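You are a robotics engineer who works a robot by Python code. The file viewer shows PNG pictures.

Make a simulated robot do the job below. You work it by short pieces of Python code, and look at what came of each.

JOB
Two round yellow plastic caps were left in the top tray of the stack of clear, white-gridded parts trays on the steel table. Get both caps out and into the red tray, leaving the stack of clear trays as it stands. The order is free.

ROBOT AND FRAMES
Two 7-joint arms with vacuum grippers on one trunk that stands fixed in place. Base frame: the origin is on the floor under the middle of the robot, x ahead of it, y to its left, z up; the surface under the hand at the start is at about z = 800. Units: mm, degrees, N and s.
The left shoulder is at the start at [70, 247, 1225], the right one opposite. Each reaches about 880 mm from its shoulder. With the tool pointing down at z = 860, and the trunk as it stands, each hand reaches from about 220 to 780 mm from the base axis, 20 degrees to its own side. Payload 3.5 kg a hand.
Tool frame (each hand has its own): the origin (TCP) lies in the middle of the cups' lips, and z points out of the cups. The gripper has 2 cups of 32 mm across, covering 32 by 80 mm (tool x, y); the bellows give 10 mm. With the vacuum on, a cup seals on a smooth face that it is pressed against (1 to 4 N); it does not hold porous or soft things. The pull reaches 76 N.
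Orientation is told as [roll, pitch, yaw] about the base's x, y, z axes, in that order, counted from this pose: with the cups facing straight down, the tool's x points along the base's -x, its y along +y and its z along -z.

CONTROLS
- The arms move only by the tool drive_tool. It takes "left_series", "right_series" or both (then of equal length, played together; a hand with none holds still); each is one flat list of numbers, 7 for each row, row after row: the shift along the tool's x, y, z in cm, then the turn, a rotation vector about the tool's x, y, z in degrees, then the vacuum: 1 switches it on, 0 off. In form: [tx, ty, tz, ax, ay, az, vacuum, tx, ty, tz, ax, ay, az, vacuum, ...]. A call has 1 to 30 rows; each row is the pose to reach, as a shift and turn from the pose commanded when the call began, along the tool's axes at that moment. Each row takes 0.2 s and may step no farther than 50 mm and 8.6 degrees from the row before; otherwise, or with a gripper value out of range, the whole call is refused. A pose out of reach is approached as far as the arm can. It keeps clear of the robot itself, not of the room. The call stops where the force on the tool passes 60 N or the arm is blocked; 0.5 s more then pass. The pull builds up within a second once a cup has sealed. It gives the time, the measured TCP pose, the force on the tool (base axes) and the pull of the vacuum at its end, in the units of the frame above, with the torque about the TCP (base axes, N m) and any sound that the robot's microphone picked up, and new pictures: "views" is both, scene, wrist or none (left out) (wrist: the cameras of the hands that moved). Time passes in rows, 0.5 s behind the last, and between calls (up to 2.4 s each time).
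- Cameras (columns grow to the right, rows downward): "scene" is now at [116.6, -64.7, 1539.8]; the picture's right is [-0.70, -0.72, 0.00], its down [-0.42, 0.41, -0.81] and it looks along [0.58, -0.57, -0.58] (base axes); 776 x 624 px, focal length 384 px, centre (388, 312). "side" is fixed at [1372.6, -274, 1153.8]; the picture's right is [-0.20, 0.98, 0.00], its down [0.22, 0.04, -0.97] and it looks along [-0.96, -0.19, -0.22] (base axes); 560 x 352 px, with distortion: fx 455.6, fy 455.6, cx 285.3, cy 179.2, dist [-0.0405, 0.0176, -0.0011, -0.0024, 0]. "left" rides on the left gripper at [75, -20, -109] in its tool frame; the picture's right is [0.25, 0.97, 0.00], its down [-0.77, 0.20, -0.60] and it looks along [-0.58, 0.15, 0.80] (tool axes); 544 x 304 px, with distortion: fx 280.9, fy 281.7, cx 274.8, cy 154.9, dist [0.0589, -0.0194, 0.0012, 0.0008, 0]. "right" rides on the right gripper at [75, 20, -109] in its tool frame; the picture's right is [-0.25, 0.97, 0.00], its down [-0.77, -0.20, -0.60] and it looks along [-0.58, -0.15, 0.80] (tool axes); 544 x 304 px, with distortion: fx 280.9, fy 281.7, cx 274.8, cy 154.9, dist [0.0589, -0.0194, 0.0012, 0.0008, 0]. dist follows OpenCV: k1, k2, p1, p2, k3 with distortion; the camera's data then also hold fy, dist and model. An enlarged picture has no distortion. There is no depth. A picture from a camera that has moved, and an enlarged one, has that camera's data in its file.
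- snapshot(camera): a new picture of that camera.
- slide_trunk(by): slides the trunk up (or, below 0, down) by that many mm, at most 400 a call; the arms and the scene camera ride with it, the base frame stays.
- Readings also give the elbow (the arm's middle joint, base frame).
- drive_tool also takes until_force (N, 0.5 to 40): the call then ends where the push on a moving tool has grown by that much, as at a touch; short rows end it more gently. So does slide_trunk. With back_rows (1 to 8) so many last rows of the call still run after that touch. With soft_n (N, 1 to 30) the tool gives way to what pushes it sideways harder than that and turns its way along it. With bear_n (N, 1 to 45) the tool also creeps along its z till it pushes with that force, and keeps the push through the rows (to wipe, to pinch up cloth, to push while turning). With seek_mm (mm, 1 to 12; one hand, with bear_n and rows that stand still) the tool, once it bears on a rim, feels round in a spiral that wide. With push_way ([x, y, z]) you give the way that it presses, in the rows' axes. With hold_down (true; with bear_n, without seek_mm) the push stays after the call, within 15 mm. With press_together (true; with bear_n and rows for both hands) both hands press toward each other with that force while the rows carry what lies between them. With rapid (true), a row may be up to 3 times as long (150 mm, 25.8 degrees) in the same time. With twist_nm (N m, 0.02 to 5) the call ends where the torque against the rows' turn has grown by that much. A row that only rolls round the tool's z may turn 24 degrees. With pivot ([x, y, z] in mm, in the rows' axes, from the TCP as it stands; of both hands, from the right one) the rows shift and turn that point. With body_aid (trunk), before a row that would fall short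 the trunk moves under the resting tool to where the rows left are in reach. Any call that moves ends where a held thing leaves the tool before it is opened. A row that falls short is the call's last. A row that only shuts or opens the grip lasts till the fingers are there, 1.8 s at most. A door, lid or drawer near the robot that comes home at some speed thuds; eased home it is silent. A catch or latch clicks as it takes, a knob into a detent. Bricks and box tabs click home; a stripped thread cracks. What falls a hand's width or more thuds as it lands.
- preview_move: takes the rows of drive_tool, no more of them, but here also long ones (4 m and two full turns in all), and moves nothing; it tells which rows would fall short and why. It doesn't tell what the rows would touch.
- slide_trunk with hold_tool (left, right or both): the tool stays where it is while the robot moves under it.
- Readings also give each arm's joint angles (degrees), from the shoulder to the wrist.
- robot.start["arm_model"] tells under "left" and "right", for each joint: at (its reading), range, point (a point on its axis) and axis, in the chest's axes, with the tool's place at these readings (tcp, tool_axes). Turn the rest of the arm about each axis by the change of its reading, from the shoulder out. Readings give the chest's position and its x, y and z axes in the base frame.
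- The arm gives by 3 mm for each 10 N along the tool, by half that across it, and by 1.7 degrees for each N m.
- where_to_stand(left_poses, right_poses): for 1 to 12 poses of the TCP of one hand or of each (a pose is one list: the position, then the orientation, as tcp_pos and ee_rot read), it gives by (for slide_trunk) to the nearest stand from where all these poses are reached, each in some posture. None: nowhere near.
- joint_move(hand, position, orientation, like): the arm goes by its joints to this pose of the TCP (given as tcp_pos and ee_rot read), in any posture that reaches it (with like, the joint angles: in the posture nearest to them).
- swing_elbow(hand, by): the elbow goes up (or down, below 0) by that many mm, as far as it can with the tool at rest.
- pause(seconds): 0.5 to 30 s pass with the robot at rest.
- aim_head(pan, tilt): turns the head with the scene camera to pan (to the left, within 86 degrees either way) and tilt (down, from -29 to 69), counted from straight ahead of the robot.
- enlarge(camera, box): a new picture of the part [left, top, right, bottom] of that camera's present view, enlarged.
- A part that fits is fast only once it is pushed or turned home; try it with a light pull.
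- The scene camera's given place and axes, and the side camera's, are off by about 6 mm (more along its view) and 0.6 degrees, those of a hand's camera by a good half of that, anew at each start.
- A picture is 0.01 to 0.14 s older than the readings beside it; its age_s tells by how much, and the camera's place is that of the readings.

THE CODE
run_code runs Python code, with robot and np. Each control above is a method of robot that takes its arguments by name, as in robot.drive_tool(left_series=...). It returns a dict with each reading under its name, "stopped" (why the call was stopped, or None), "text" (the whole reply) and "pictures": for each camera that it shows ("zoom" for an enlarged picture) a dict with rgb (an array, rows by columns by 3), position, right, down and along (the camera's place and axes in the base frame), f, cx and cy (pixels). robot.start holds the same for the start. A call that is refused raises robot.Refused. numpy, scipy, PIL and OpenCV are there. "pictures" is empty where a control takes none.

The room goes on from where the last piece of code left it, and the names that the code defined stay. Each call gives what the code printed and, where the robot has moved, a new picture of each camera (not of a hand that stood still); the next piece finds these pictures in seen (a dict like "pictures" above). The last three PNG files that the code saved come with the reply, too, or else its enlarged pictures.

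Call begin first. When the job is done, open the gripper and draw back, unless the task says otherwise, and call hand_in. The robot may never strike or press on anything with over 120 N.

Request:
begin()

```text
The code runs in /workdir/runs/start0.
clock: 0.0
left_tcp_pos: [520.9, -84.4, 1164.0]
left_ee_rot: [0.1, 0.0, 0.0]
left_contact_force: [-0.1, 0.1, -0.3]
left_moment: [-0.03, -0.01, 0.01]
left_pull: 0.1
left_joint angles: [135.4, -15.6, 54.0, 71.2, 55.3, -56.3, 0.2]
left_elbow: [319.2, 125.7, 1454.3]
right_tcp_pos: [376.0, -412.3, 1083.5]
right_ee_rot: [0.0, 0.0, 0.0]
right_contact_force: [0.1, 0.2, 0.0]
right_moment: [-0.04, -0.02, 0.01]
right_pull: 0.1
right_joint angles: [150.0, -6.2, -44.8, 129.2, -28.6, -29.0, -24.2]
right_elbow: [266.6, -229.5, 1523.3]
trunk travel left (down, up): [-721.0, 119.0]
chest position: [-0.5, -0.2, 1224.8]
chest axes: [[1.0, 0.0004, -0.0002], [-0.0004, 1.0, 0.0001], [0.0002, -0.0001, 1.0]]
head pan, tilt: [-44.3, 35.6]
at 0 s; pictures: scene, right, left, side
```

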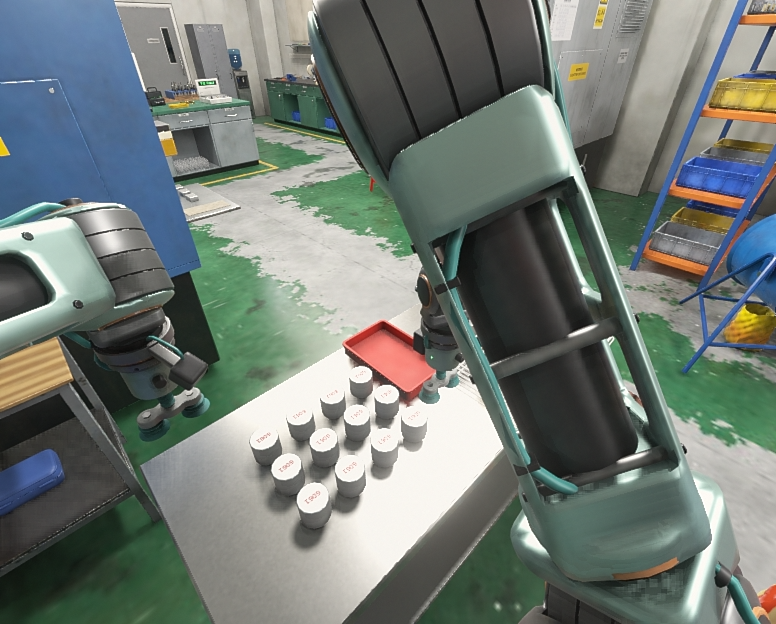

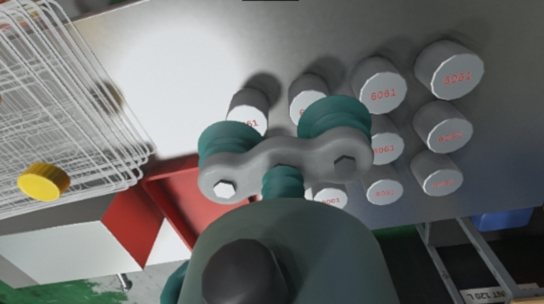

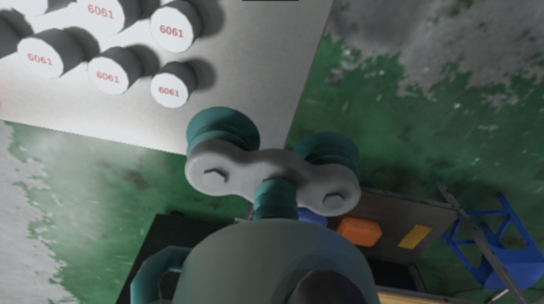

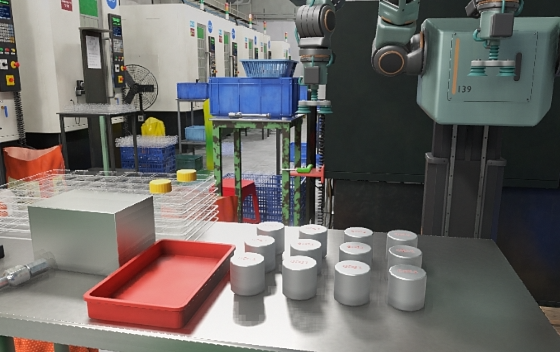

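```python
import numpy as np
from PIL import Image
print(robot.start.keys())
for k,p in robot.start['pictures'].items():
    print(k,{a:(b if a!='rgb' else b.shape) for a,b in p.items()})
print(robot.start['arm_model'])
r=robot.enlarge(camera='side',box=[0,140,260,340]); Image.fromarray(r['pictures']['zoom']['rgb']).save('a.png')
print({a:(b if a!='rgb' else b.shape) for a,b in r['pictures']['zoom'].items()})
r=robot.enlarge(camera='right',box=[0,0,272,304]); Image.fromarray(r['pictures']['zoom']['rgb']).save('b.png')
```

```text
dict_keys(['stopped', 'text', 'clock', 'left_tcp_pos', 'left_ee_rot', 'left_contact_force', 'left_moment', 'left_pull', 'left_joint angles', 'left_elbow', 'right_tcp_pos', 'right_ee_rot', 'right_contact_force', 'right_moment', 'right_pull', 'right_joint angles', 'right_elbow', 'trunk travel left (down, up)', 'chest position', 'chest axes', 'head pan, tilt', 'pictures', 'arm_model'])
scene {'position': array([ 116.6,  -64.7, 1539.8]), 'right': array([-0.6976, -0.7165,  0.    ]), 'down': array([-0.4172,  0.4061, -0.813 ]), 'along': array([ 0.5825, -0.5671, -0.5822]), 'f': 383.5, 'cx': 388.0, 'cy': 312.0, 'age_s': 0.046, 'rgb': (624, 776, 3)}
right {'position': array([ 301.1, -394. , 1192.6]), 'right': array([2.523e-01, 9.676e-01, 5.000e-04]), 'down': array([ 0.7714, -0.2015,  0.6036]), 'along': array([ 0.5841, -0.1519, -0.7973]), 'f': 280.9, 'cx': 274.8, 'cy': 154.9, 'fy': 281.7, 'dist': array([ 0.0589, -0.0194,  0.0012,  0.0008,  0.    ]), 'model': 'radial', 'age_s': 0.039, 'rgb': (304, 544, 3)}
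left {'position': array([ 448. , -103.5, 1272. ]), 'right': array([-2.546e-01,  9.671e-01,  9.000e-04]), 'down': array([0.7711, 0.2024, 0.6037]), 'along': array([ 0.5836,  0.1544, -0.7972]), 'f': 280.9, 'cx': 274.8, 'cy': 154.9, 'fy': 281.7, 'dist': array([ 0.0589, -0.0194,  0.0012,  0.0008,  0.    ]), 'model': 'radial', 'age_s': 0.02, 'rgb': (304, 544, 3)}
side {'position': array([1372.6, -274. , 1153.8]), 'right': array([-0.1961,  0.9806,  0.    ]), 'down': array([ 0.2195,  0.0439, -0.9746]), 'along': array([-0.9557, -0.1912, -0.2238]), 'f': 455.6, 'cx': 285.3, 'cy': 179.2, 'fy': 455.6, 'dist': array([-0.0405,  0.0176, -0.0011, -0.0024,  0.    ]), 'model': 'radial', 'age_s': 0.045, 'rgb': (352, 560, 3)}
{'left': {'at': [135.37, -15.56, 53.98, 71.16, 55.31, -56.33, 0.25], 'range': [[-66.0, 170.0], [-23.0, 147.0], [-147.0, 147.0], [2.0, 144.0], [-84.0, 84.0], [-115.0, 115.0], [-172.0, 172.0]], 'point': [[69.8, 174.4, 0.1], [69.8, 246.9, 0.1], [142.3, 218.1, 73.5], [319.8, 126.9, 227.4], [457.5, -84.2, 172.4], [522.2, -84.5, 129.3], [522.2, -84.5, 74.3]], 'axis': [[0.0, -1.0, 0.0001], [-0.7118, 0.0001, 0.7024], [-0.6767, 0.2681, -0.6857], [0.6865, 0.5665, -0.4559], [0.5545, -0.0022, 0.8322], [-0.0039, -1.0, -0.0001], [0.0001, -0.0001, 1.0]], 'slides': [False, False, False, False, False, False, False], 'tcp': [522.2, -84.4, -60.7], 'tool_axes': [[-1.0, -0.0004, 0.0001], [-0.0004, 1.0, 0.0001], [-0.0001, 0.0001, -1.0]]}, 'right': {'at': [149.99, -6.23, -44.84, 129.22, -28.65, -28.96, -24.25], 'range': [[-66.0, 170.0], [-23.0, 147.0], [-147.0, 147.0], [2.0, 144.0], [-84.0, 84.0], [-115.0, 115.0], [-172.0, 172.0]], 'point': [[69.8, -174.0, 0.1], [69.8, -246.5, 0.1], [123.1, -234.9, 92.4], [267.7, -229.5, 298.7], [341.4, -397.3, 117.2], [375.7, -412.8, 49.2], [375.7, -412.8, -5.8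]], 'axis': [[0.0, -1.0, 0.0001], [0.866, -0.0001, -0.5], [0.4971, 0.1087, 0.8609], [0.5721, 0.7049, -0.4193], [-0.7976, 0.359, -0.4847], [-0.4105, -0.9119, 0.0], [0.0005, -0.0002, -1.0]], 'slides': [False, False, False, False, False, False, False], 'tcp': [375.8, -412.8, -140.8], 'tool_axes': [[-1.0, -0.0002, -0.0005], [-0.0002, 1.0, -0.0002], [0.0005, -0.0002, -1.0]]}}
{'position': array([1372.6, -274. , 1153.8]), 'right': array([-0.1961,  0.9806,  0.    ]), 'down': array([ 0.2195,  0.0439, -0.9746]), 'along': array([-0.9557, -0.1912, -0.2238]), 'f': 786.3, 'cx': 503.6, 'cy': 67.8, 'age_s': 0.045, 'rgb': (350, 560, 3)}
at 0 s; pictures: a.png, b.png
```

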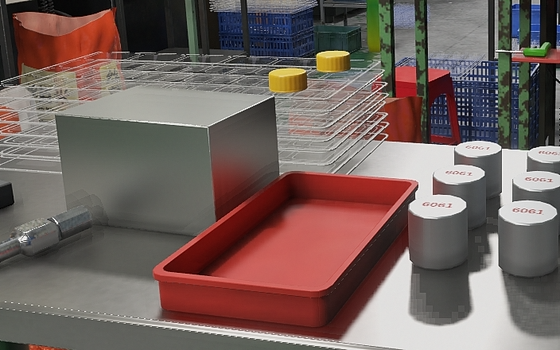

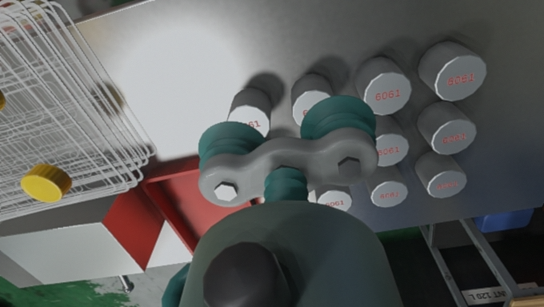

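```python
import cv2
from scipy.spatial.transform import Rotation as Rot
def ray(p,u,v):
    K=np.array([[p['f'],0,p['cx']],[0,p.get('fy',p['f']),p['cy']],[0,0,1.]])
    d=np.array(p.get('dist',np.zeros(5)),float)
    x,y=cv2.undistortPoints(np.array([[[u,v]]],float),K,d)[0,0]
    w=x*np.array(p['right'])+y*np.array(p['down'])+np.array(p['along'])
    return np.array(p['position'],float),w/np.linalg.norm(w)
def proj(p,X):
    X=np.atleast_2d(np.array(X,float))-p['position']
    c=np.stack([X@p['right'],X@p['down'],X@p['along']],1)
    K=np.array([[p['f'],0,p['cx']],[0,p.get('fy',p['f']),p['cy']],[0,0,1.]])
    d=np.array(p.get('dist',np.zeros(5)),float)
    return cv2.projectPoints(c,np.zeros(3),np.zeros(3),K,d)[0][:,0]
def tri(rs):
    A=np.zeros((3,3));b=np.zeros(3)
    for o,d in rs:
        M=np.eye(3)-np.outer(d,d);A+=M;b+=M@o
    X=np.linalg.solve(A,b)
    return X,[float(np.linalg.norm(np.cross(X-o,d))) for o,d in rs]
def onz(p,u,v,z):
    o,d=ray(p,u,v);return o+d*(z-o[2])/d[2]
np.set_printoptions(precision=1,suppress=True)
S=robot.start['pictures']
print(tri([ray(S['right'],40,184),ray(S['side'],160,182)]))
print(tri([ray(S['right'],0,99),ray(S['side'],186,171)]))
# cylinder
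print(tri([ray(S['scene'],313,497),ray(S['side'],402,234),ray(S['right'],457,76)]))
for uv in [(343,343),(384,321),(408,396)]:
    print(onz(S['scene'],*uv,835))
for uv in [(84,296),(183,309),(236,246),(161,240)]:
    print(onz(S['side'],*uv,835))
r=robot.enlarge(camera='side',box=[120,150,230,230]); Image.fromarray(r['pictures']['zoom']['rgb']).save('a.png')
r=robot.enlarge(camera='right',box=[0,60,160,230]); Image.fromarray(r['pictures']['zoom']['rgb']).save('b.png')
```

```text
(array([ 465.9, -739.5,  924. ]), [2.1066110601073365, 2.1066110601075563])
(array([ 362.5, -714.5,  919.8]), [9.281671952645429, 9.281671952645368])
(array([ 486.6, -218.2,  849.9]), [10.688906684907382, 6.505034116123612, 7.224088311032865])
[ 802.6 -554.4  835. ]
[ 796.4 -709.5  835. ]
[ 538.2 -542.6  835. ]
[ 828.9 -686.6  835. ]
[ 834.6 -527.3  835. ]
[ 588.6 -526.8  835. ]
[ 587.3 -681.9  835. ]
at 0 s; pictures: a.png, b.png
```

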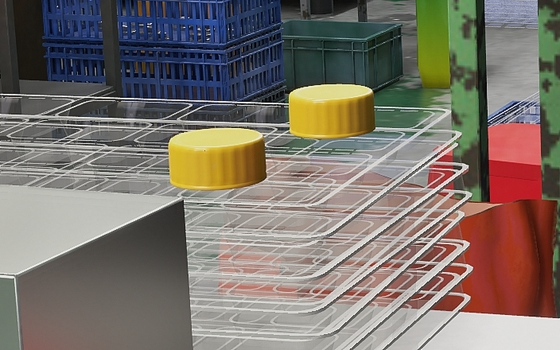

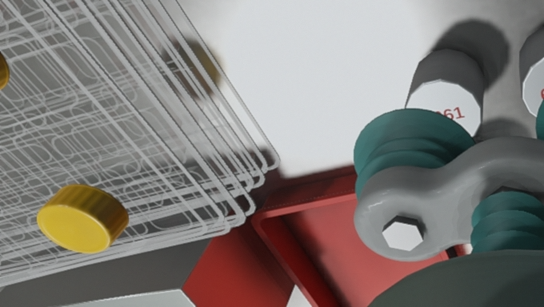

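```python
R0=np.diag([-1.,1,-1])
def Rof(e): return Rot.from_euler('xyz',e,degrees=True).as_matrix()@R0
state={'r':robot.start}
def rows_to(pos,e,vac,hand='right',step=30,astep=6,frm=None):
    r=state['r']
    p0=np.array(r[hand+'_tcp_pos'],float);Ra=Rof(r[hand+'_ee_rot'])
    d=Ra.T@(np.array(pos,float)-p0)
    rv=np.degrees(Rot.from_matrix(Ra.T@Rof(e)).as_rotvec())
    n=int(max(1,np.ceil(np.linalg.norm(d)/step),np.ceil(np.linalg.norm(rv)/astep)))
    n=min(n,30)
    rows=[]
    for i in range(1,n+1):
        s=i/n
        rows+=list(d*s/10)+list(rv*s)+[vac]
    return [float(x) for x in rows]
def show(r,hand='right'):
    print('t',r['clock'],'stop',r['stopped'],'pos',r[hand+'_tcp_pos'],'rot',r[hand+'_ee_rot'],'F',r[hand+'_contact_force'],'M',r[hand+'_moment'],'pull',r[hand+'_pull'],'elbow',r[hand+'_elbow'])
def go(pos,e,vac=0,hand='right',step=30,astep=6,**kw):
    rows=rows_to(pos,e,vac,hand,step,astep)
    r=robot.drive_tool(**{hand+'_series':rows},**kw)
    state['r']=r;show(r,hand);return r
print(robot.preview_move(right_series=rows_to([370,-640,1083],[0,0,0],0))['text'])
r=go([370,-640,1083],[0,0,0],views='both')
print(r['text'])
P1=r['pictures']
```

```text
every row is in reach
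t 2.1 stop None pos [369.3, -642.6, 1081.8] rot [0.2, -0.1, 0.0] F [-0.7, 0.4, -0.3] M [0.04, -0.02, 0.02] pull 0.0 elbow [271.6, -404.9, 1475.6]
clock: 2.1
left_tcp_pos: [522.0, -85.8, 1163.1]
left_ee_rot: [0.2, 0.0, 0.0]
left_contact_force: [0.4, -1.8, -0.7]
left_moment: [-0.01, 0.02, 0.03]
left_pull: 0.0
left_joint angles: [135.3, -15.6, 53.9, 71.1, 55.3, -56.3, 0.2]
left_elbow: [319.2, 125.7, 1454.3]
right_tcp_pos: [369.3, -642.6, 1081.8]
right_ee_rot: [0.2, -0.1, 0.0]
right_contact_force: [-0.7, 0.4, -0.3]
right_moment: [0.04, -0.02, 0.02]
right_pull: 0.0
right_joint angles: [144.1, 21.6, -59.4, 97.7, -28.6, -42.3, -39.5]
right_elbow: [271.6, -404.9, 1475.6]
right joints allow a turn about the tool's z of: [240.0, -150.0]
trunk travel left (down, up): [-721.0, 119.0]
chest position: [1.0, -0.8, 1224.6]
chest axes: [[1.0, 0.0, -0.0001], [0.0, 1.0, 0.001], [0.0001, -0.001, 1.0]]
head pan, tilt: [-44.3, 35.6]
at 2 s; pictures: scene, right, side
```

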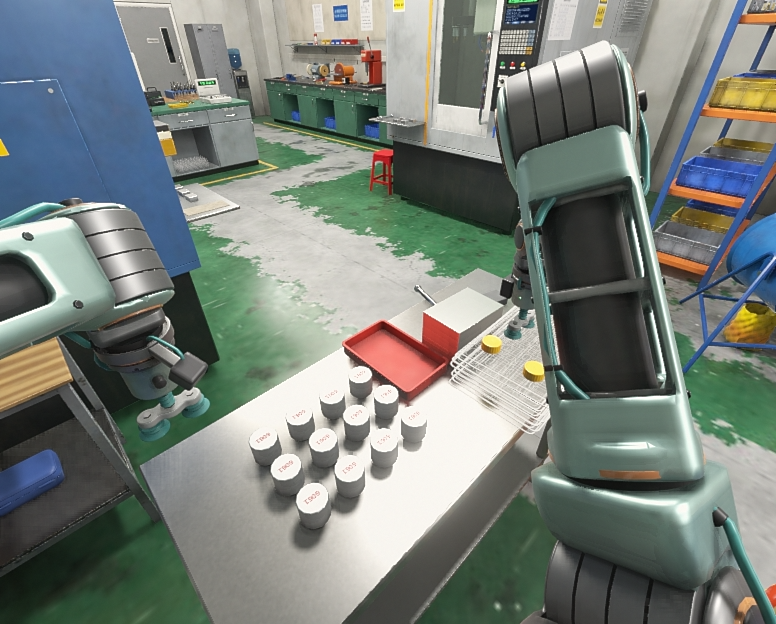

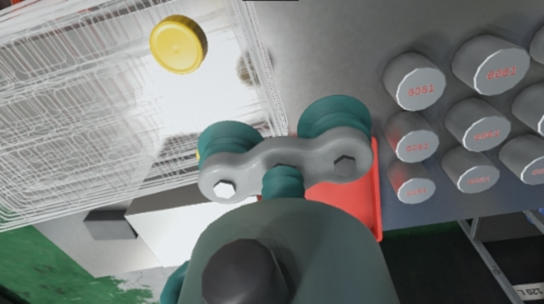

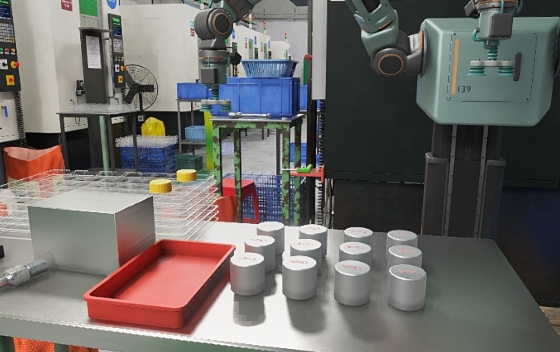

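```python
def zoom(cam,box,name):
    r=robot.enlarge(camera=cam,box=box);p=r['pictures']['zoom'];Image.fromarray(p['rgb']).save(name);return p
Z1r=zoom('right',[120,0,260,90],'a.png')
Z1s=zoom('scene',[440,310,570,440],'b.png')
Z1d=zoom('side',[135,155,225,212],'c.png')
for z in (Z1r,Z1s,Z1d): print(z['rgb'].shape,z['f'])
```

```text
(307, 544, 3) 974.6
(624, 776, 3) 1840.7
(350, 560, 3) 2791.3
at 2 s; pictures: a.png, b.png, c.png
```

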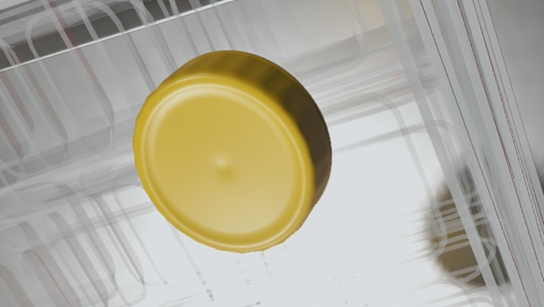

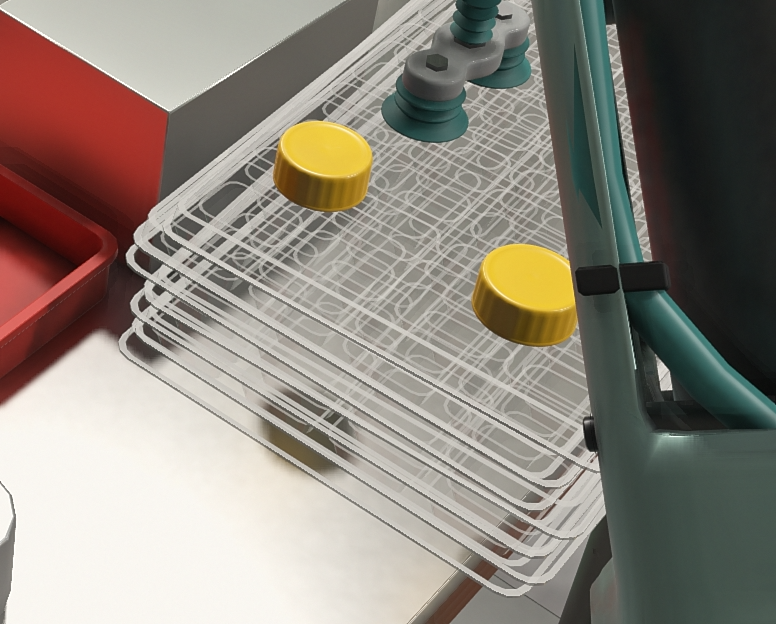

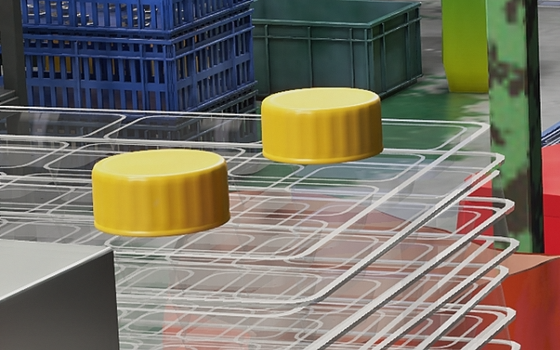

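```python
rB=[ray(Z1r,224,167),ray(Z1s,528,277),ray(Z1d,321,99)]
print('B',tri(rB),tri(rB[:2]),tri([rB[0],rB[2]]))
rA=[ray(S['right'],39,186),ray(Z1s,324,150),ray(Z1d,159,162)]
print('A',tri(rA))
r=go([400,-790,1040],[0,0,0],views='both')
P2=r['pictures']
```

```text
B (array([ 342.7, -732.7,  927.9]), [6.747100678308162, 11.262157811606063, 7.607276059683763]) (array([ 337.6, -721.3,  950.8]), [6.290167121647973, 6.290167121647827]) (array([ 348.4, -728.4,  923.9]), [2.614039589175789, 2.6140395891758157])
A (array([ 461.6, -744.6,  927.8]), [6.516634740905057, 10.44788861420973, 7.070211210975857])
t 4.0 stop None pos [399.6, -788.8, 1040.8] rot [0.0, 0.0, 0.0] F [0.2, 0.0, 0.6] M [-0.02, -0.01, -0.03] pull 0.1 elbow [253.9, -525.9, 1356.3]
at 4 s; pictures: scene, right, side
```

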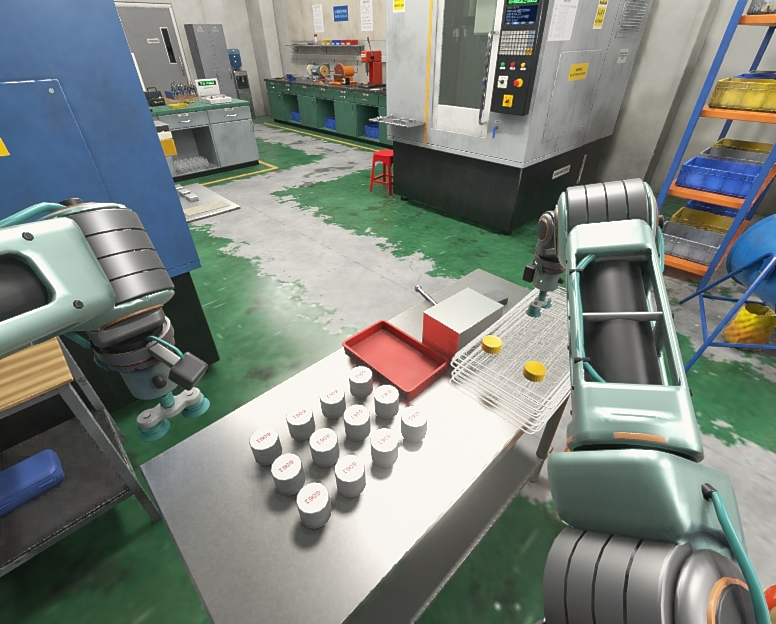

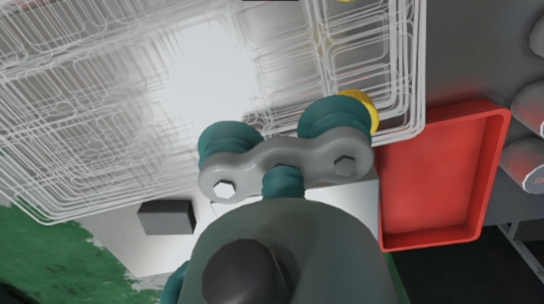

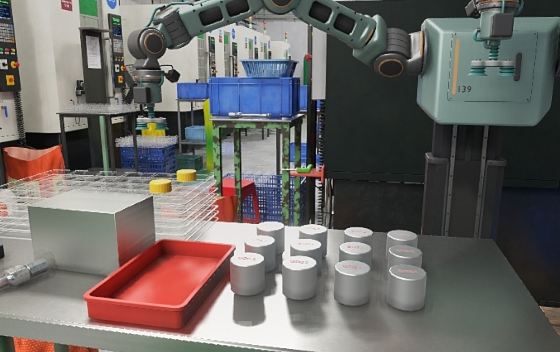

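```python
def capzoom(X,half=38):
    p=robot.snapshot(camera='right')['pictures']['right']
    u,v=proj(p,X)[0]
    w=half*544/304
    box=[int(max(0,u-w)),int(max(0,v-half)),int(min(544,u+w)),int(min(304,v+half))]
    return robot.enlarge(camera='right',box=box)['pictures']['zoom']
A=np.array([464,-742,926.]);B=np.array([346,-730,926.])
ZA=[];ZB=[]
go([345,-790,1020],[0,0,0]); ZB.append(capzoom(B,45))
go([345,-690,1020],[0,0,0]); ZB.append(capzoom(B,45))
go([460,-700,1020],[0,0,0]); ZA.append(capzoom(A,45))
go([460,-800,1020],[0,0,0]); ZA.append(capzoom(A,45))
def tile(zs,name,cols=2):
    h=max(z['rgb'].shape[0] for z in zs);w=max(z['rgb'].shape[1] for z in zs)
    im=np.zeros((h*((len(zs)+cols-1)//cols),w*cols,3),np.uint8)
    for i,z in enumerate(zs):
        a=z['rgb'];im[(i//cols)*h:(i//cols)*h+a.shape[0],(i%cols)*w:(i%cols)*w+a.shape[1]]=a
    Image.fromarray(im).save(name);print(h,w)
tile(ZB+ZA,'a.png')
```

```text
t 4.8 stop None pos [344.3, -789.4, 1019.3] rot [0.0, -0.1, 0.0] F [0.5, 0.3, 0.2] M [-0.03, -0.01, 0.0] pull 0.1 elbow [240.8, -524.1, 1374.1]
t 6.0 stop None pos [345.8, -690.0, 1020.1] rot [-0.2, 0.1, 0.0] F [-0.9, 1.0, 0.3] M [0.01, -0.01, 0.02] pull 0.0 elbow [278.2, -452.5, 1429.2]
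t 7.3 stop None pos [460.5, -699.5, 1021.3] rot [0.0, 0.0, 0.0] F [0.3, -0.3, 0.8] M [-0.02, -0.03, 0.0] pull 0.0 elbow [302.4, -469.6, 1384.0]
t 8.7 stop None pos [460.5, -800.9, 1020.0] rot [0.0, 0.0, 0.0] F [0.5, -0.2, 0.0] M [0.0, -0.03, -0.02] pull 0.0 elbow [269.2, -543.3, 1278.8]
307 544
at 9 s; pictures: scene, right, side, a.png
```

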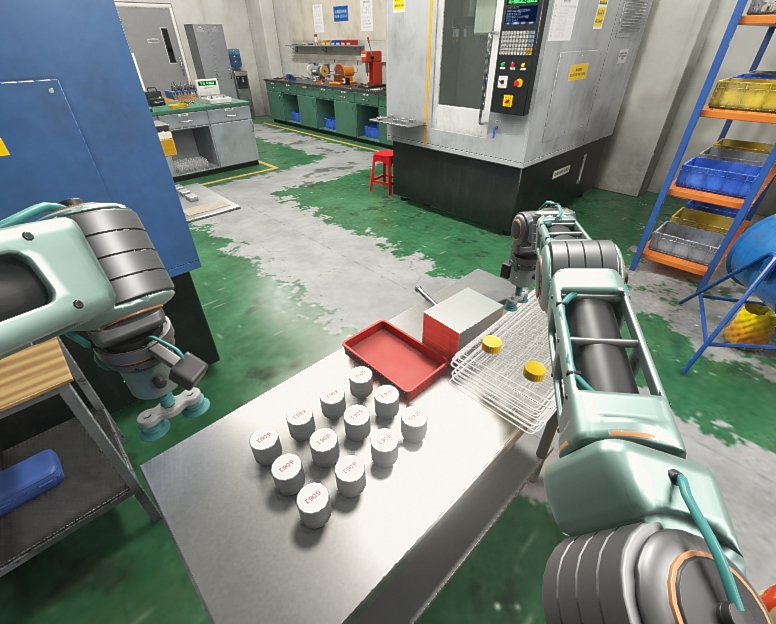

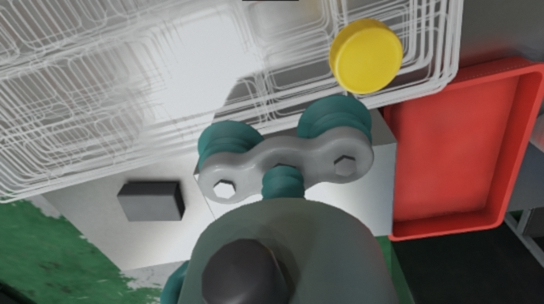

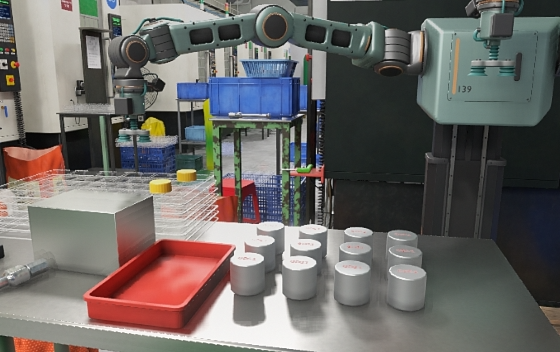

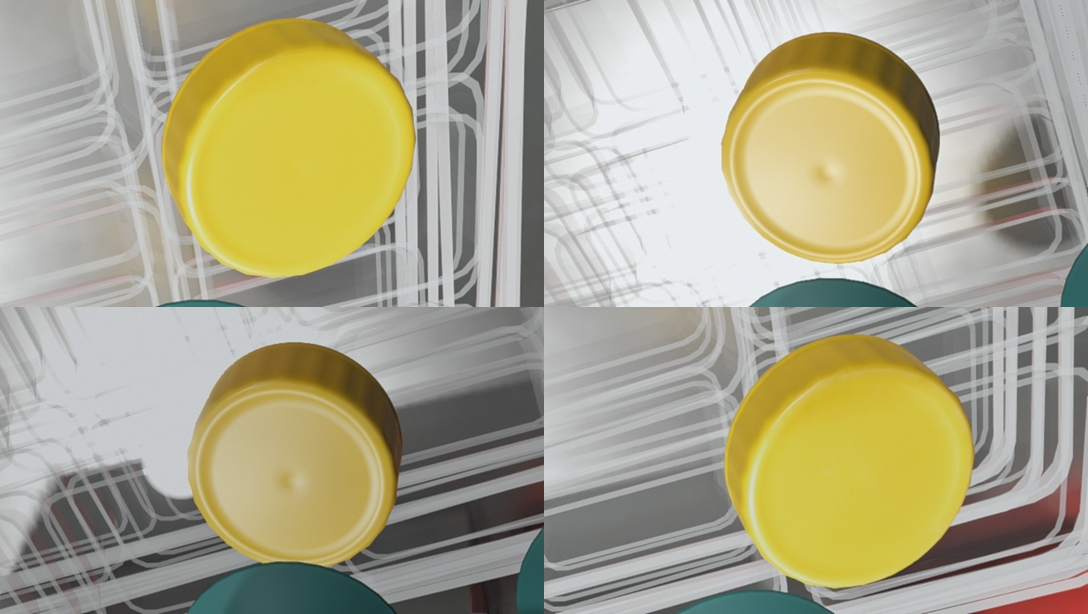

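```python
print('B',tri([ray(ZB[0],295,167),ray(ZB[1],827-544,172)]),tri([ray(ZB[0],295,167),ray(ZB[1],827-544,172),ray(Z1r,224,167)]))
print('A',tri([ray(ZA[0],291,481-307),ray(ZA[1],857-544,482-307)]))
from scipy.optimize import least_squares
def ymask(rgb):
    a=rgb.astype(int)
    m=((a[...,0]-a[...,2]>28)&(a[...,1]-a[...,2]>20)&(a[...,0]-a[...,1]<70)).astype(np.uint8)
    m=cv2.morphologyEx(m,cv2.MORPH_OPEN,np.ones((5,5),np.uint8))
    n,l,st,c=cv2.connectedComponentsWithStats(m)
    return (l==1+np.argmax(st[1:,4])).astype(np.uint8)
angs=np.radians(np.arange(0,360,10));D=np.stack([np.cos(angs),np.sin(angs)],1)
def supp(z):
    ys,xs=np.nonzero(ymask(z['rgb']));return (np.stack([xs,ys],1)@D.T).max(0)
th=np.linspace(0,2*np.pi,90,endpoint=False)
def cyl(q):
    x,y,z,R,h=q
    c=np.stack([x+R*np.cos(th),y+R*np.sin(th),np.full_like(th,z)],1)
    return np.vstack([c,c-[0,0,h]])
def fit(zs,X):
    ss=[supp(z) for z in zs]
    f=lambda q:np.concatenate([(proj(z,cyl(q))@D.T).max(0)-s for z,s in zip(zs,ss)])
    s=least_squares(f,list(X)+[21,18],loss='soft_l1',diff_step=1e-4);return s.x,np.std(s.fun)
print(fit(ZB+[Z1r],B),fit(ZA,A))
# cup lips overlay
r=robot.enlarge(camera='right',box=[180,70,390,188]);z=r['pictures']['zoom']
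st=state['r'];Rt=Rof(st['right_ee_rot']);p=np.array(st['right_tcp_pos'])
im=z['rgb'].copy()
for s in (-24,24):
    c=np.stack([16*np.cos(th),s+16*np.sin(th),0*th],1)@Rt.T+p
    for u,v in proj(z,c): cv2.circle(im,(int(round(u)),int(round(v))),1,(255,0,0),-1)
Image.fromarray(im).resize((1088,614)).save('a.png')
```

```text
B (array([ 347.9, -727.3,  931.4]), [0.23874922699253864, 0.2387492269926536]) (array([ 347.7, -727.4,  932.2]), [0.27059163841890876, 0.3922732512696305, 0.28453293314699707])
A (array([ 466.1, -736.7,  935.1]), [0.4083715891338456, 0.40837158913385546])
(array([ 347.7, -727.5,  931.7,   23.5,   21.1]), np.float64(1.8200391257381703)) (array([ 466.4, -736.7,  933.9,   23.2,   21.4]), np.float64(2.36378879842527))
at 9 s; pictures: a.png
```

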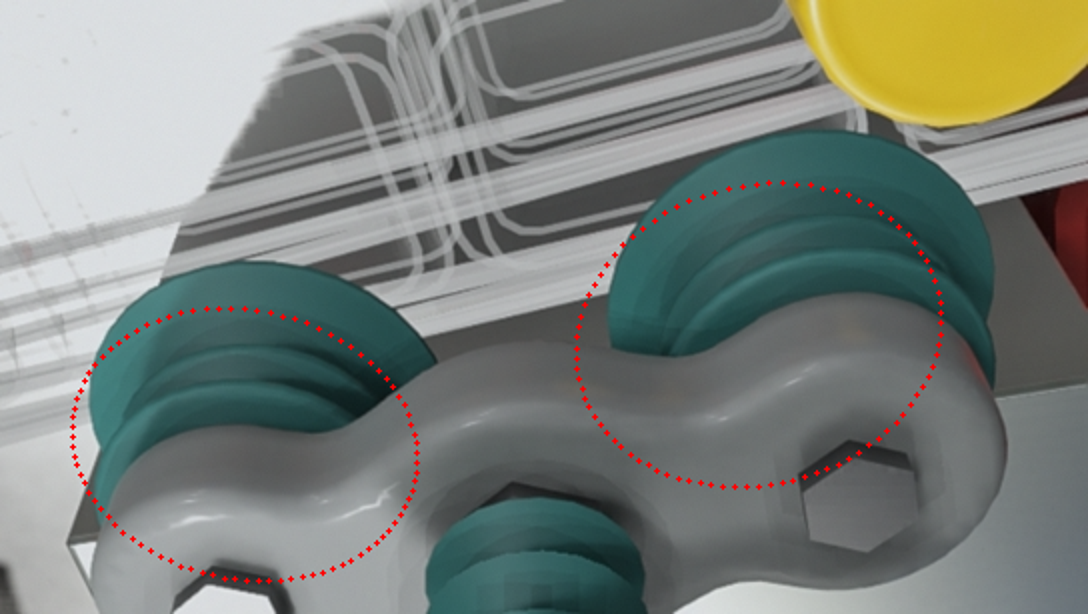

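```python
Zc=z
L=np.array([(90,395),(100,345),(130,305),(180,275),(250,261),(320,272),(380,302),(420,342),(435,362)])/2
Rr=np.array([(610,300),(625,245),(670,185),(740,143),(820,130),(900,150),(960,195),(990,250),(994,280)])/2
def res(q):
    out=[]
    for pts,s in ((L,-24),(Rr,24)):
        for u,v in pts:
            o,d=ray(Zc,u,v);o=Rt.T@(o-p);d=Rt.T@d
            X=o+d*(q[2]-o[2])/d[2]
            out.append(np.hypot(X[0]-q[0],X[1]-q[1]-s)-16)
    return np.array(out)
s=least_squares(res,[0,0,0]);print(s.x,np.std(s.fun))
print('cam in tool',Rt.T@(Zc['position']-p))
pw=robot.snapshot(camera='right')['pictures']['right']
# red tray corners
p2=P2['right']
sc=seen['scene'];sd=seen['side']
print('far,-y',tri([ray(p2,386,251),ray(sd,84,297),ray(sc,384,320)]))
print('far,+y',tri([ray(p2,480,238),ray(sd,184,310),ray(sc,342,344)]))
print('near,+y',tri([ray(p2,513,111),ray(sd,237,246),ray(sc,408,395)]))
print('near,-y',tri([ray(sd,161,239),ray(sc,449,363)]))
print('block',tri([ray(sd,112,212),ray(sc,467,287)]),tri([ray(sd,153,196),ray(sc,461,339)]),tri([ray(sd,112,212),ray(sc,423,312)]))
e0=[0,0,0]
print(robot.where_to_stand(right_poses=[[466,-713,930,0,0,0],[348,-703,930,0,0,0],[640,-580,822,0,0,0],[730,-580,822,0,0,0]]))
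```

```text
[ 4.3  4.1 -1.1] 0.20313766516107148
cam in tool [  75.3   19.4 -108.5]
far,-y (array([ 807.6, -699.6,  835. ]), [14.717347186567618, 12.272501188264798, 15.37213621457813])
far,+y (array([ 810.1, -540. ,  832.1]), [12.105815753786207, 12.247421650955733, 13.271806127570287])
near,+y (array([ 552.9, -539.3,  830.9]), [13.046159415017746, 10.314863319094323, 13.315885347936058])
near,-y (array([ 545.2, -707.8,  823.8]), [5.5206192892307975, 5.520619289230828])
block (array([ 600.5, -810. ,  937.5]), [57.477136544099785, 57.47713654409944]) (array([ 528.9, -725.8,  909.6]), [2.884497663632407, 2.8844976636323696]) (array([ 667.8, -735.1,  917.1]), [4.327821724090303, 4.32782172409043])
{'stopped': None, 'text': 'by: None', 'by': None, 'pictures': {}}
at 9 s; pictures: scene, side
```

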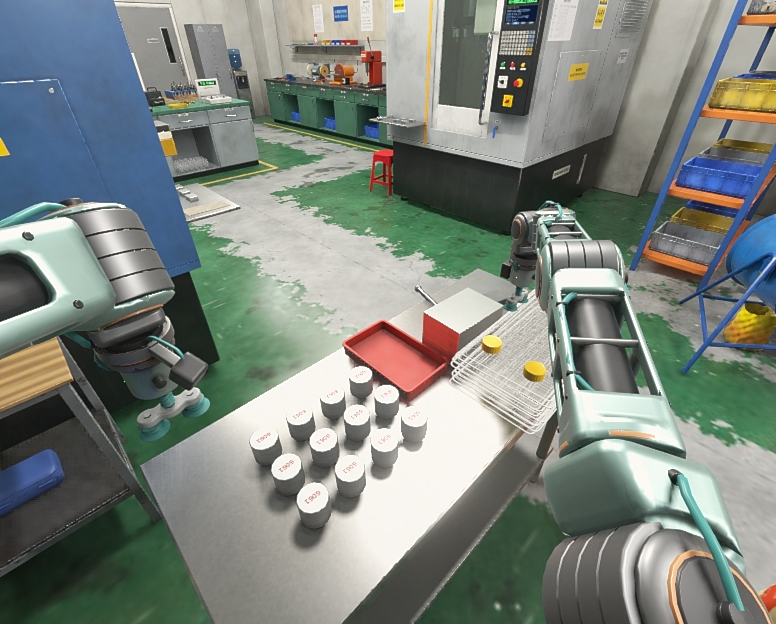

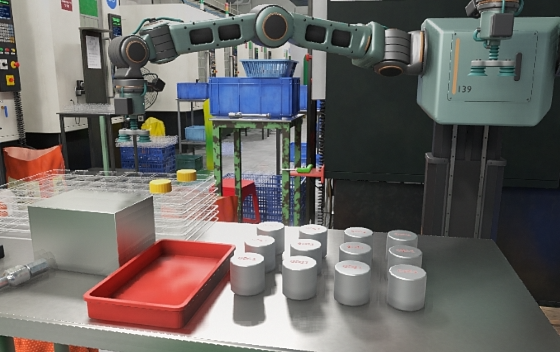

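```python
off=np.array([4.3,-4.1,-1.1])
A=np.array([466.3,-736.7,934.])+off;B=np.array([347.7,-727.5,931.7])+off
for ps in ([[610,-626,820,0,0,0]],[[636,-595,820,0,0,90]],[[636,-605,820,0,0,60]],[[650,-620,820,0,0,60]]):
    print(ps,robot.where_to_stand(right_poses=ps)['text'])
go(A+[0,24,70],[0,0,0])
r=go(A+[0,24,20],[0,0,0],step=15,views='both')
Za=zoom('side',[120,130,240,205],'a.png')
Zb=zoom('right',[150,50,400,190],'b.png')
```

```text
[[610, -626, 820, 0, 0, 0]] by: None
[[636, -595, 820, 0, 0, 90]] by: None
[[636, -605, 820, 0, 0, 60]] by: None
[[650, -620, 820, 0, 0, 60]] by: None
t 9.8 stop None pos [471.0, -717.0, 1003.3] rot [-0.1, -0.1, 0.0] F [0.0, -0.1, -0.9] M [0.01, 0.02, 0.01] pull 0.1 elbow [305.5, -484.9, 1356.1]
t 11.1 stop None pos [469.6, -715.5, 951.5] rot [0.1, 0.1, 0.0] F [0.2, -0.5, -0.1] M [0.0, -0.02, -0.01] pull 0.0 elbow [313.8, -493.1, 1324.8]
at 11 s; pictures: scene, right, side, a.png, b.png
```

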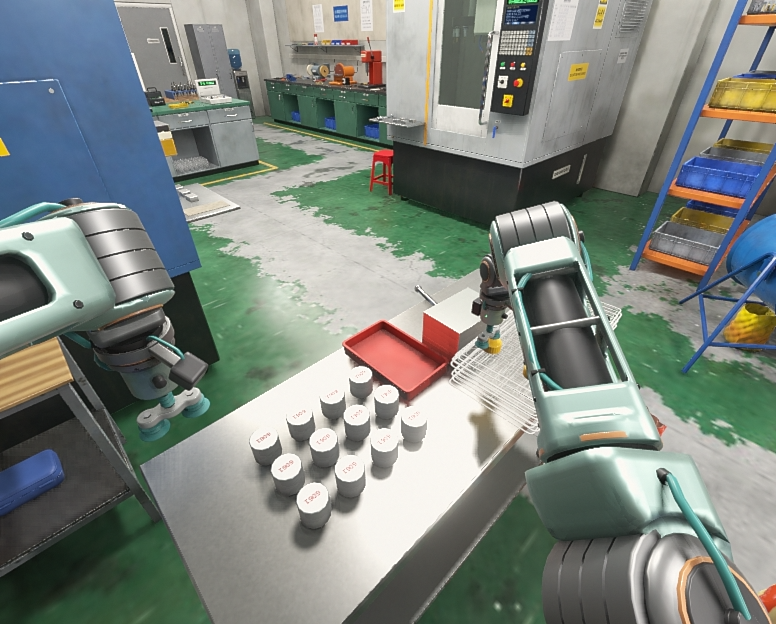

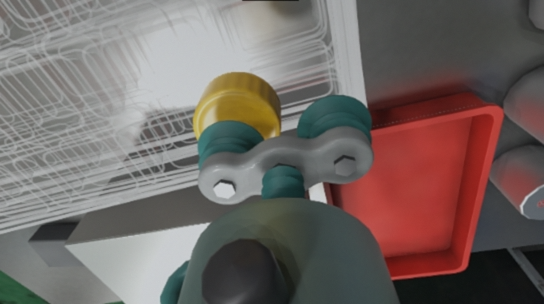

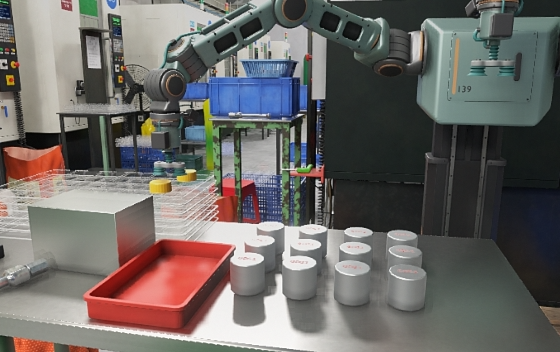

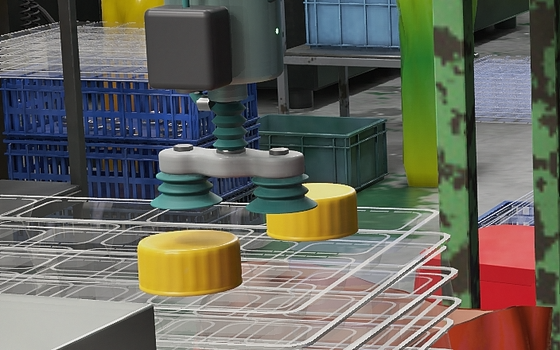

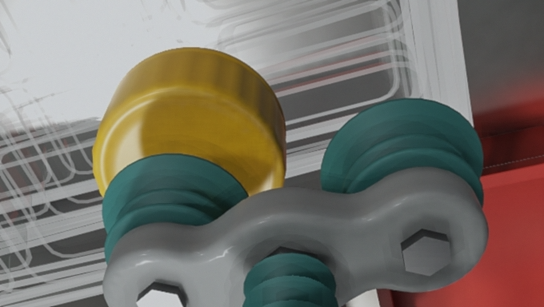

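```python
for yaw in (0,60):
  for (x,y) in [(580,-580),(590,-600),(600,-580),(620,-580),(600,-610),(640,-580)]:
    print(x,y,yaw,robot.where_to_stand(right_poses=[[x,y,820,0,0,yaw]])['text'])
def prev(ps):
    r=state['r'];p0=np.array(r['right_tcp_pos'],float);Ra=Rof(r['right_ee_rot']);rows=[]
    for q in ps:
        rows+=list(Ra.T@(np.array(q[:3],float)-p0)/10)+list(np.degrees(Rot.from_matrix(Ra.T@Rof(q[3:])).as_rotvec()))+[0]
    return robot.preview_move(right_series=[float(x) for x in rows])['text']
print(prev([[470,-716,1000,0,0,0],[590,-600,1000,0,0,0],[590,-600,900,0,0,0],[590,-600,820,0,0,0]]))
print(prev([[470,-716,1000,0,0,0],[620,-610,1000,0,0,0],[620,-610,900,0,0,0],[620,-610,820,0,0,0]]))
```

```text
580 -580 0 by: -200.0
590 -600 0 by: -200.0
600 -580 0 by: -200.0
620 -580 0 by: -200.0
600 -610 0 by: -200.0
640 -580 0 by: None
580 -580 60 by: -200.0
590 -600 60 by: -200.0
600 -580 60 by: -200.0
620 -580 60 by: -200.0
600 -610 60 by: -200.0
640 -580 60 by: None
every row is in reach
every row is in reach
at 11 s; pictures: scene, side
```

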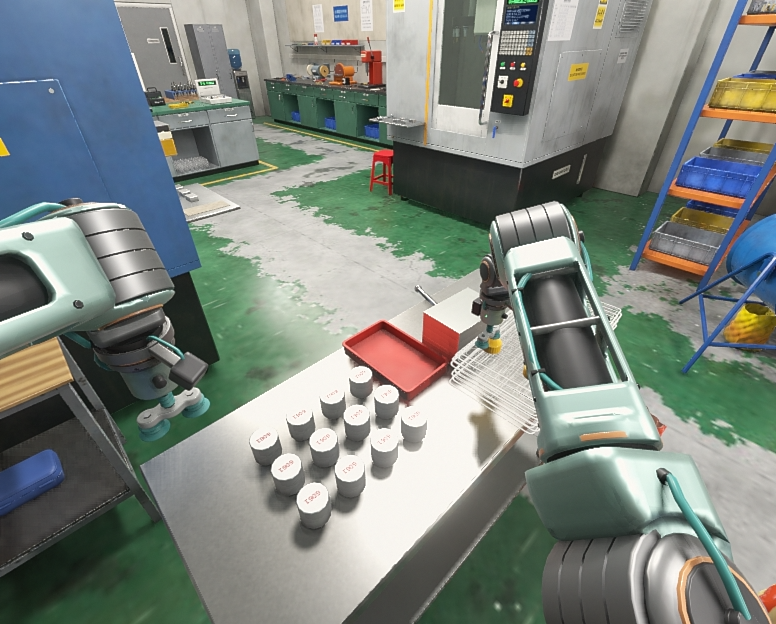

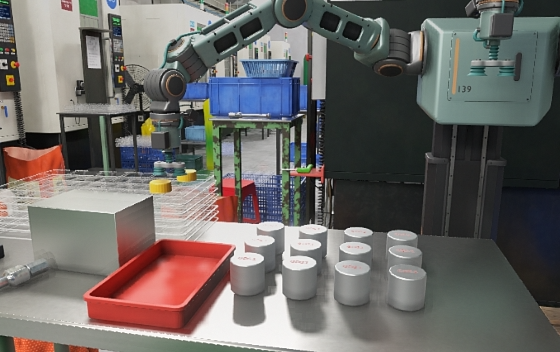

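```python
im=Zb['rgb'].copy()
for u,v in proj(Zb,cyl(list(A-off)+[23.2,21.3])): cv2.circle(im,(int(round(u)),int(round(v))),1,(255,0,0),-1)
Image.fromarray(im).resize((1088,614)).save('a.png')
Zs=zoom('scene',[460,305,520,365],'b.png')
st=state['r'];p=np.array(st['right_tcp_pos'])
print(proj(Za,[p+[0,-24,0],p+[0,24,0],A]), proj(Zs,[p+[0,-24,0],p+[0,24,0],A]))
```

```text
[[177.  183.6]
 [272.4 187.7]
 [175.9 222.4]] [[341.5 316.3]
 [220.3 409.6]
 [329.4 373.1]]
at 11 s; pictures: a.png, b.png
```

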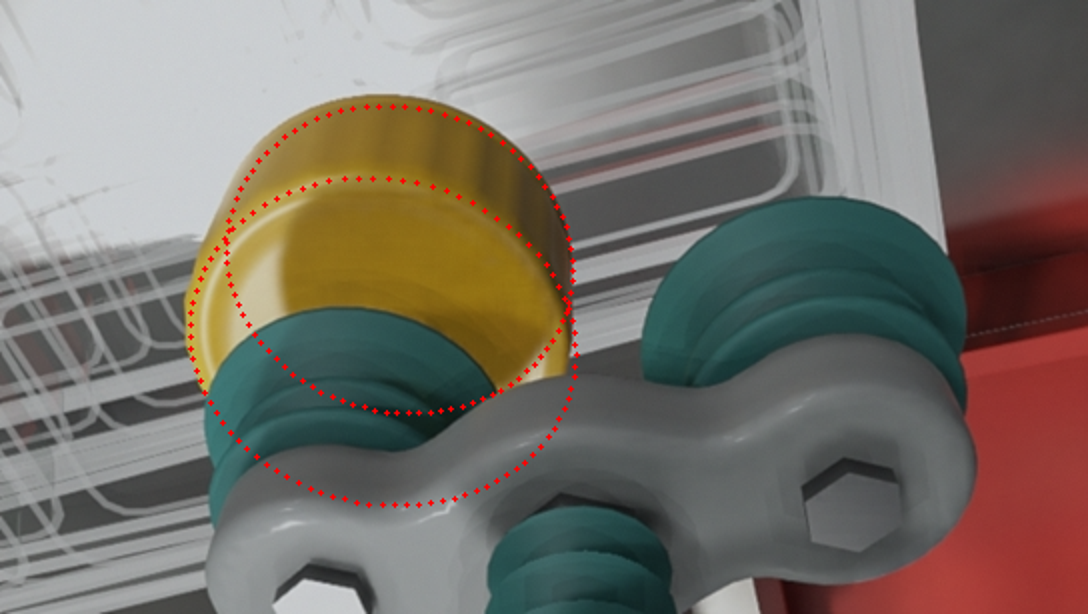

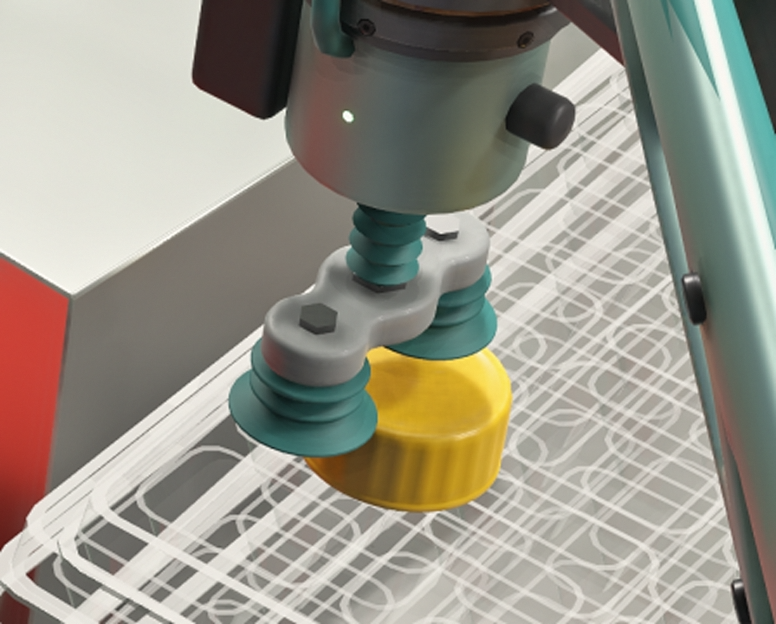

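```python
r=go([470,-716,941],[0,0,0],step=6)
r=go([470,-716,924],[0,0,0],step=1.5,until_force=2.5,views='both')
print(r['text'])
Za=zoom('side',[125,145,215,202],'a.png')
Zs=zoom('scene',[460,310,520,370],'b.png')
```

```text
t 12.0 stop None pos [470.9, -716.5, 943.2] rot [0.1, 0.1, 0.0] F [0.7, -0.1, 0.5] M [0.02, 0.02, 0.0] pull 0.1 elbow [314.4, -491.5, 1317.6]
t 14.8 stop stopped in row 12 (right hand): the force on the tool changed by as much as was asked; the commanded pose now lies on the row's line, as far along as the tool got pos [470.3, -715.5, 929.2] rot [0.0, 0.1, 0.0] F [0.9, 0.6, 2.5] M [0.0, -0.03, 0.04] pull 0.0 elbow [315.2, -494.1, 1306.5]
clock: 14.8
left_tcp_pos: [522.3, -84.6, 1164.6]
left_ee_rot: [0.1, 0.0, 0.0]
left_contact_force: [-0.1, -0.3, -0.4]
left_moment: [-0.05, 0.01, -0.03]
left_pull: 0.0
left_joint angles: [135.4, -15.6, 54.0, 71.2, 55.3, -56.3, 0.3]
left_elbow: [319.2, 124.9, 1450.7]
right_tcp_pos: [470.3, -715.5, 929.2]
right_ee_rot: [0.0, 0.1, 0.0]
right_contact_force: [0.9, 0.6, 2.5]
right_moment: [0.0, -0.03, 0.04]
right_pull: 0.0
right_joint angles: [113.9, 41.1, -35.5, 58.8, -27.2, -46.7, -29.3]
right_elbow: [315.2, -494.1, 1306.5]
right joints allow a turn about the tool's z of: [290.0, -190.0]
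trunk travel left (down, up): [-721.0, 119.0]
chest position: [0.3, -0.0, 1223.4]
chest axes: [[1.0, 0.0, 0.0], [0.0, 1.0, 0.0], [0.0, 0.0, 1.0]]
head pan, tilt: [-44.3, 35.6]
stopped in row 12 (right hand): the force on the tool changed by as much as was asked; the commanded pose now lies on the row's line, as far along as the tool got
at 15 s; pictures: scene, right, side, a.png, b.png
```

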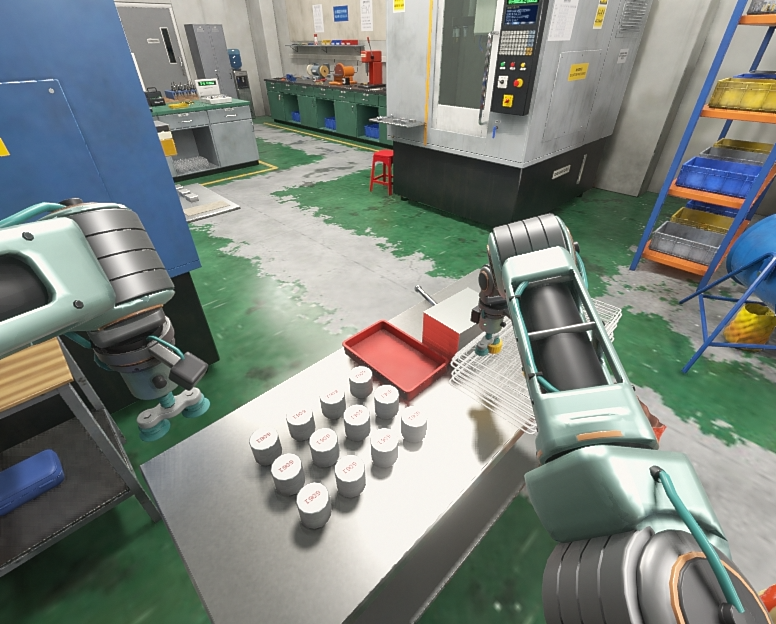

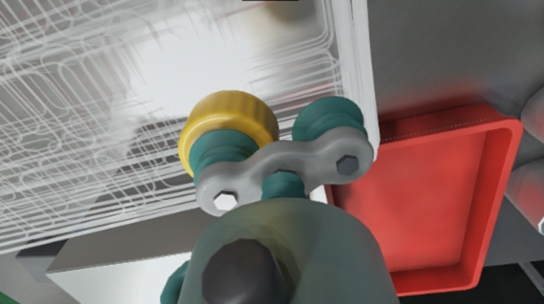

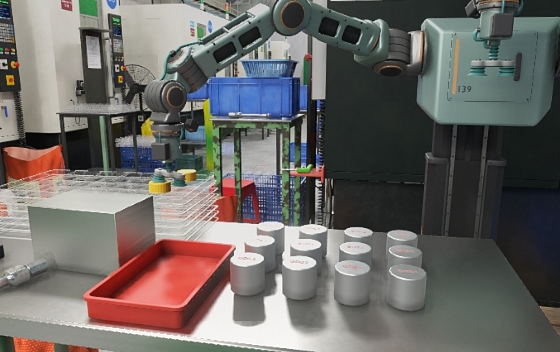

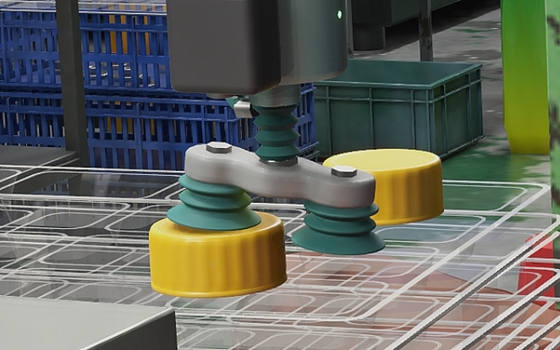

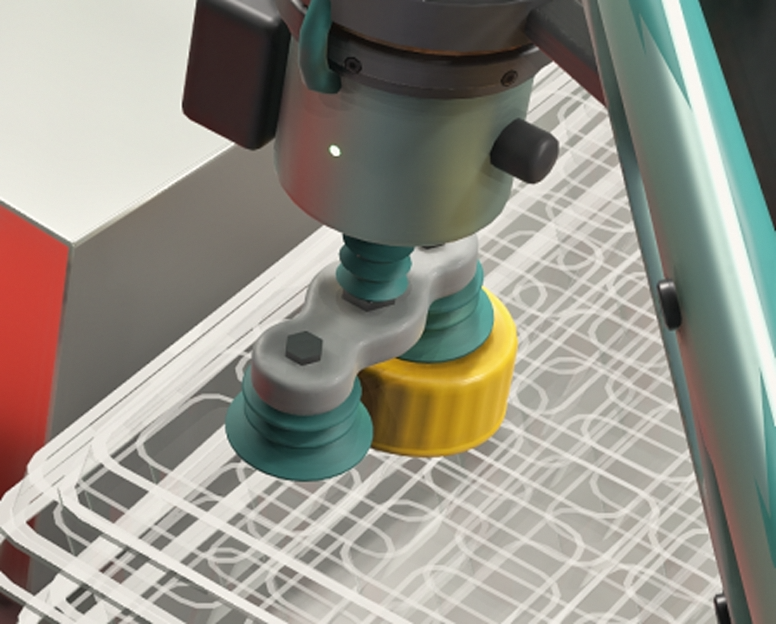

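```python
def hold(vac,n=4,**kw):
    r=robot.drive_tool(right_series=[0,0,0,0,0,0,vac]*n,**kw);state['r']=r;show(r);return r
r=hold(1,5)
Za=zoom('side',[125,145,215,202],'a.png')
```

```text
t 16.5 stop None pos [469.7, -715.9, 928.9] rot [-1.8, 0.1, -0.1] F [0.4, 0.6, 2.4] M [-1.02, -0.01, 0.0] pull 37.7 elbow [319.6, -489.1, 1309.7]
at 16 s; pictures: scene, right, side, a.png
```

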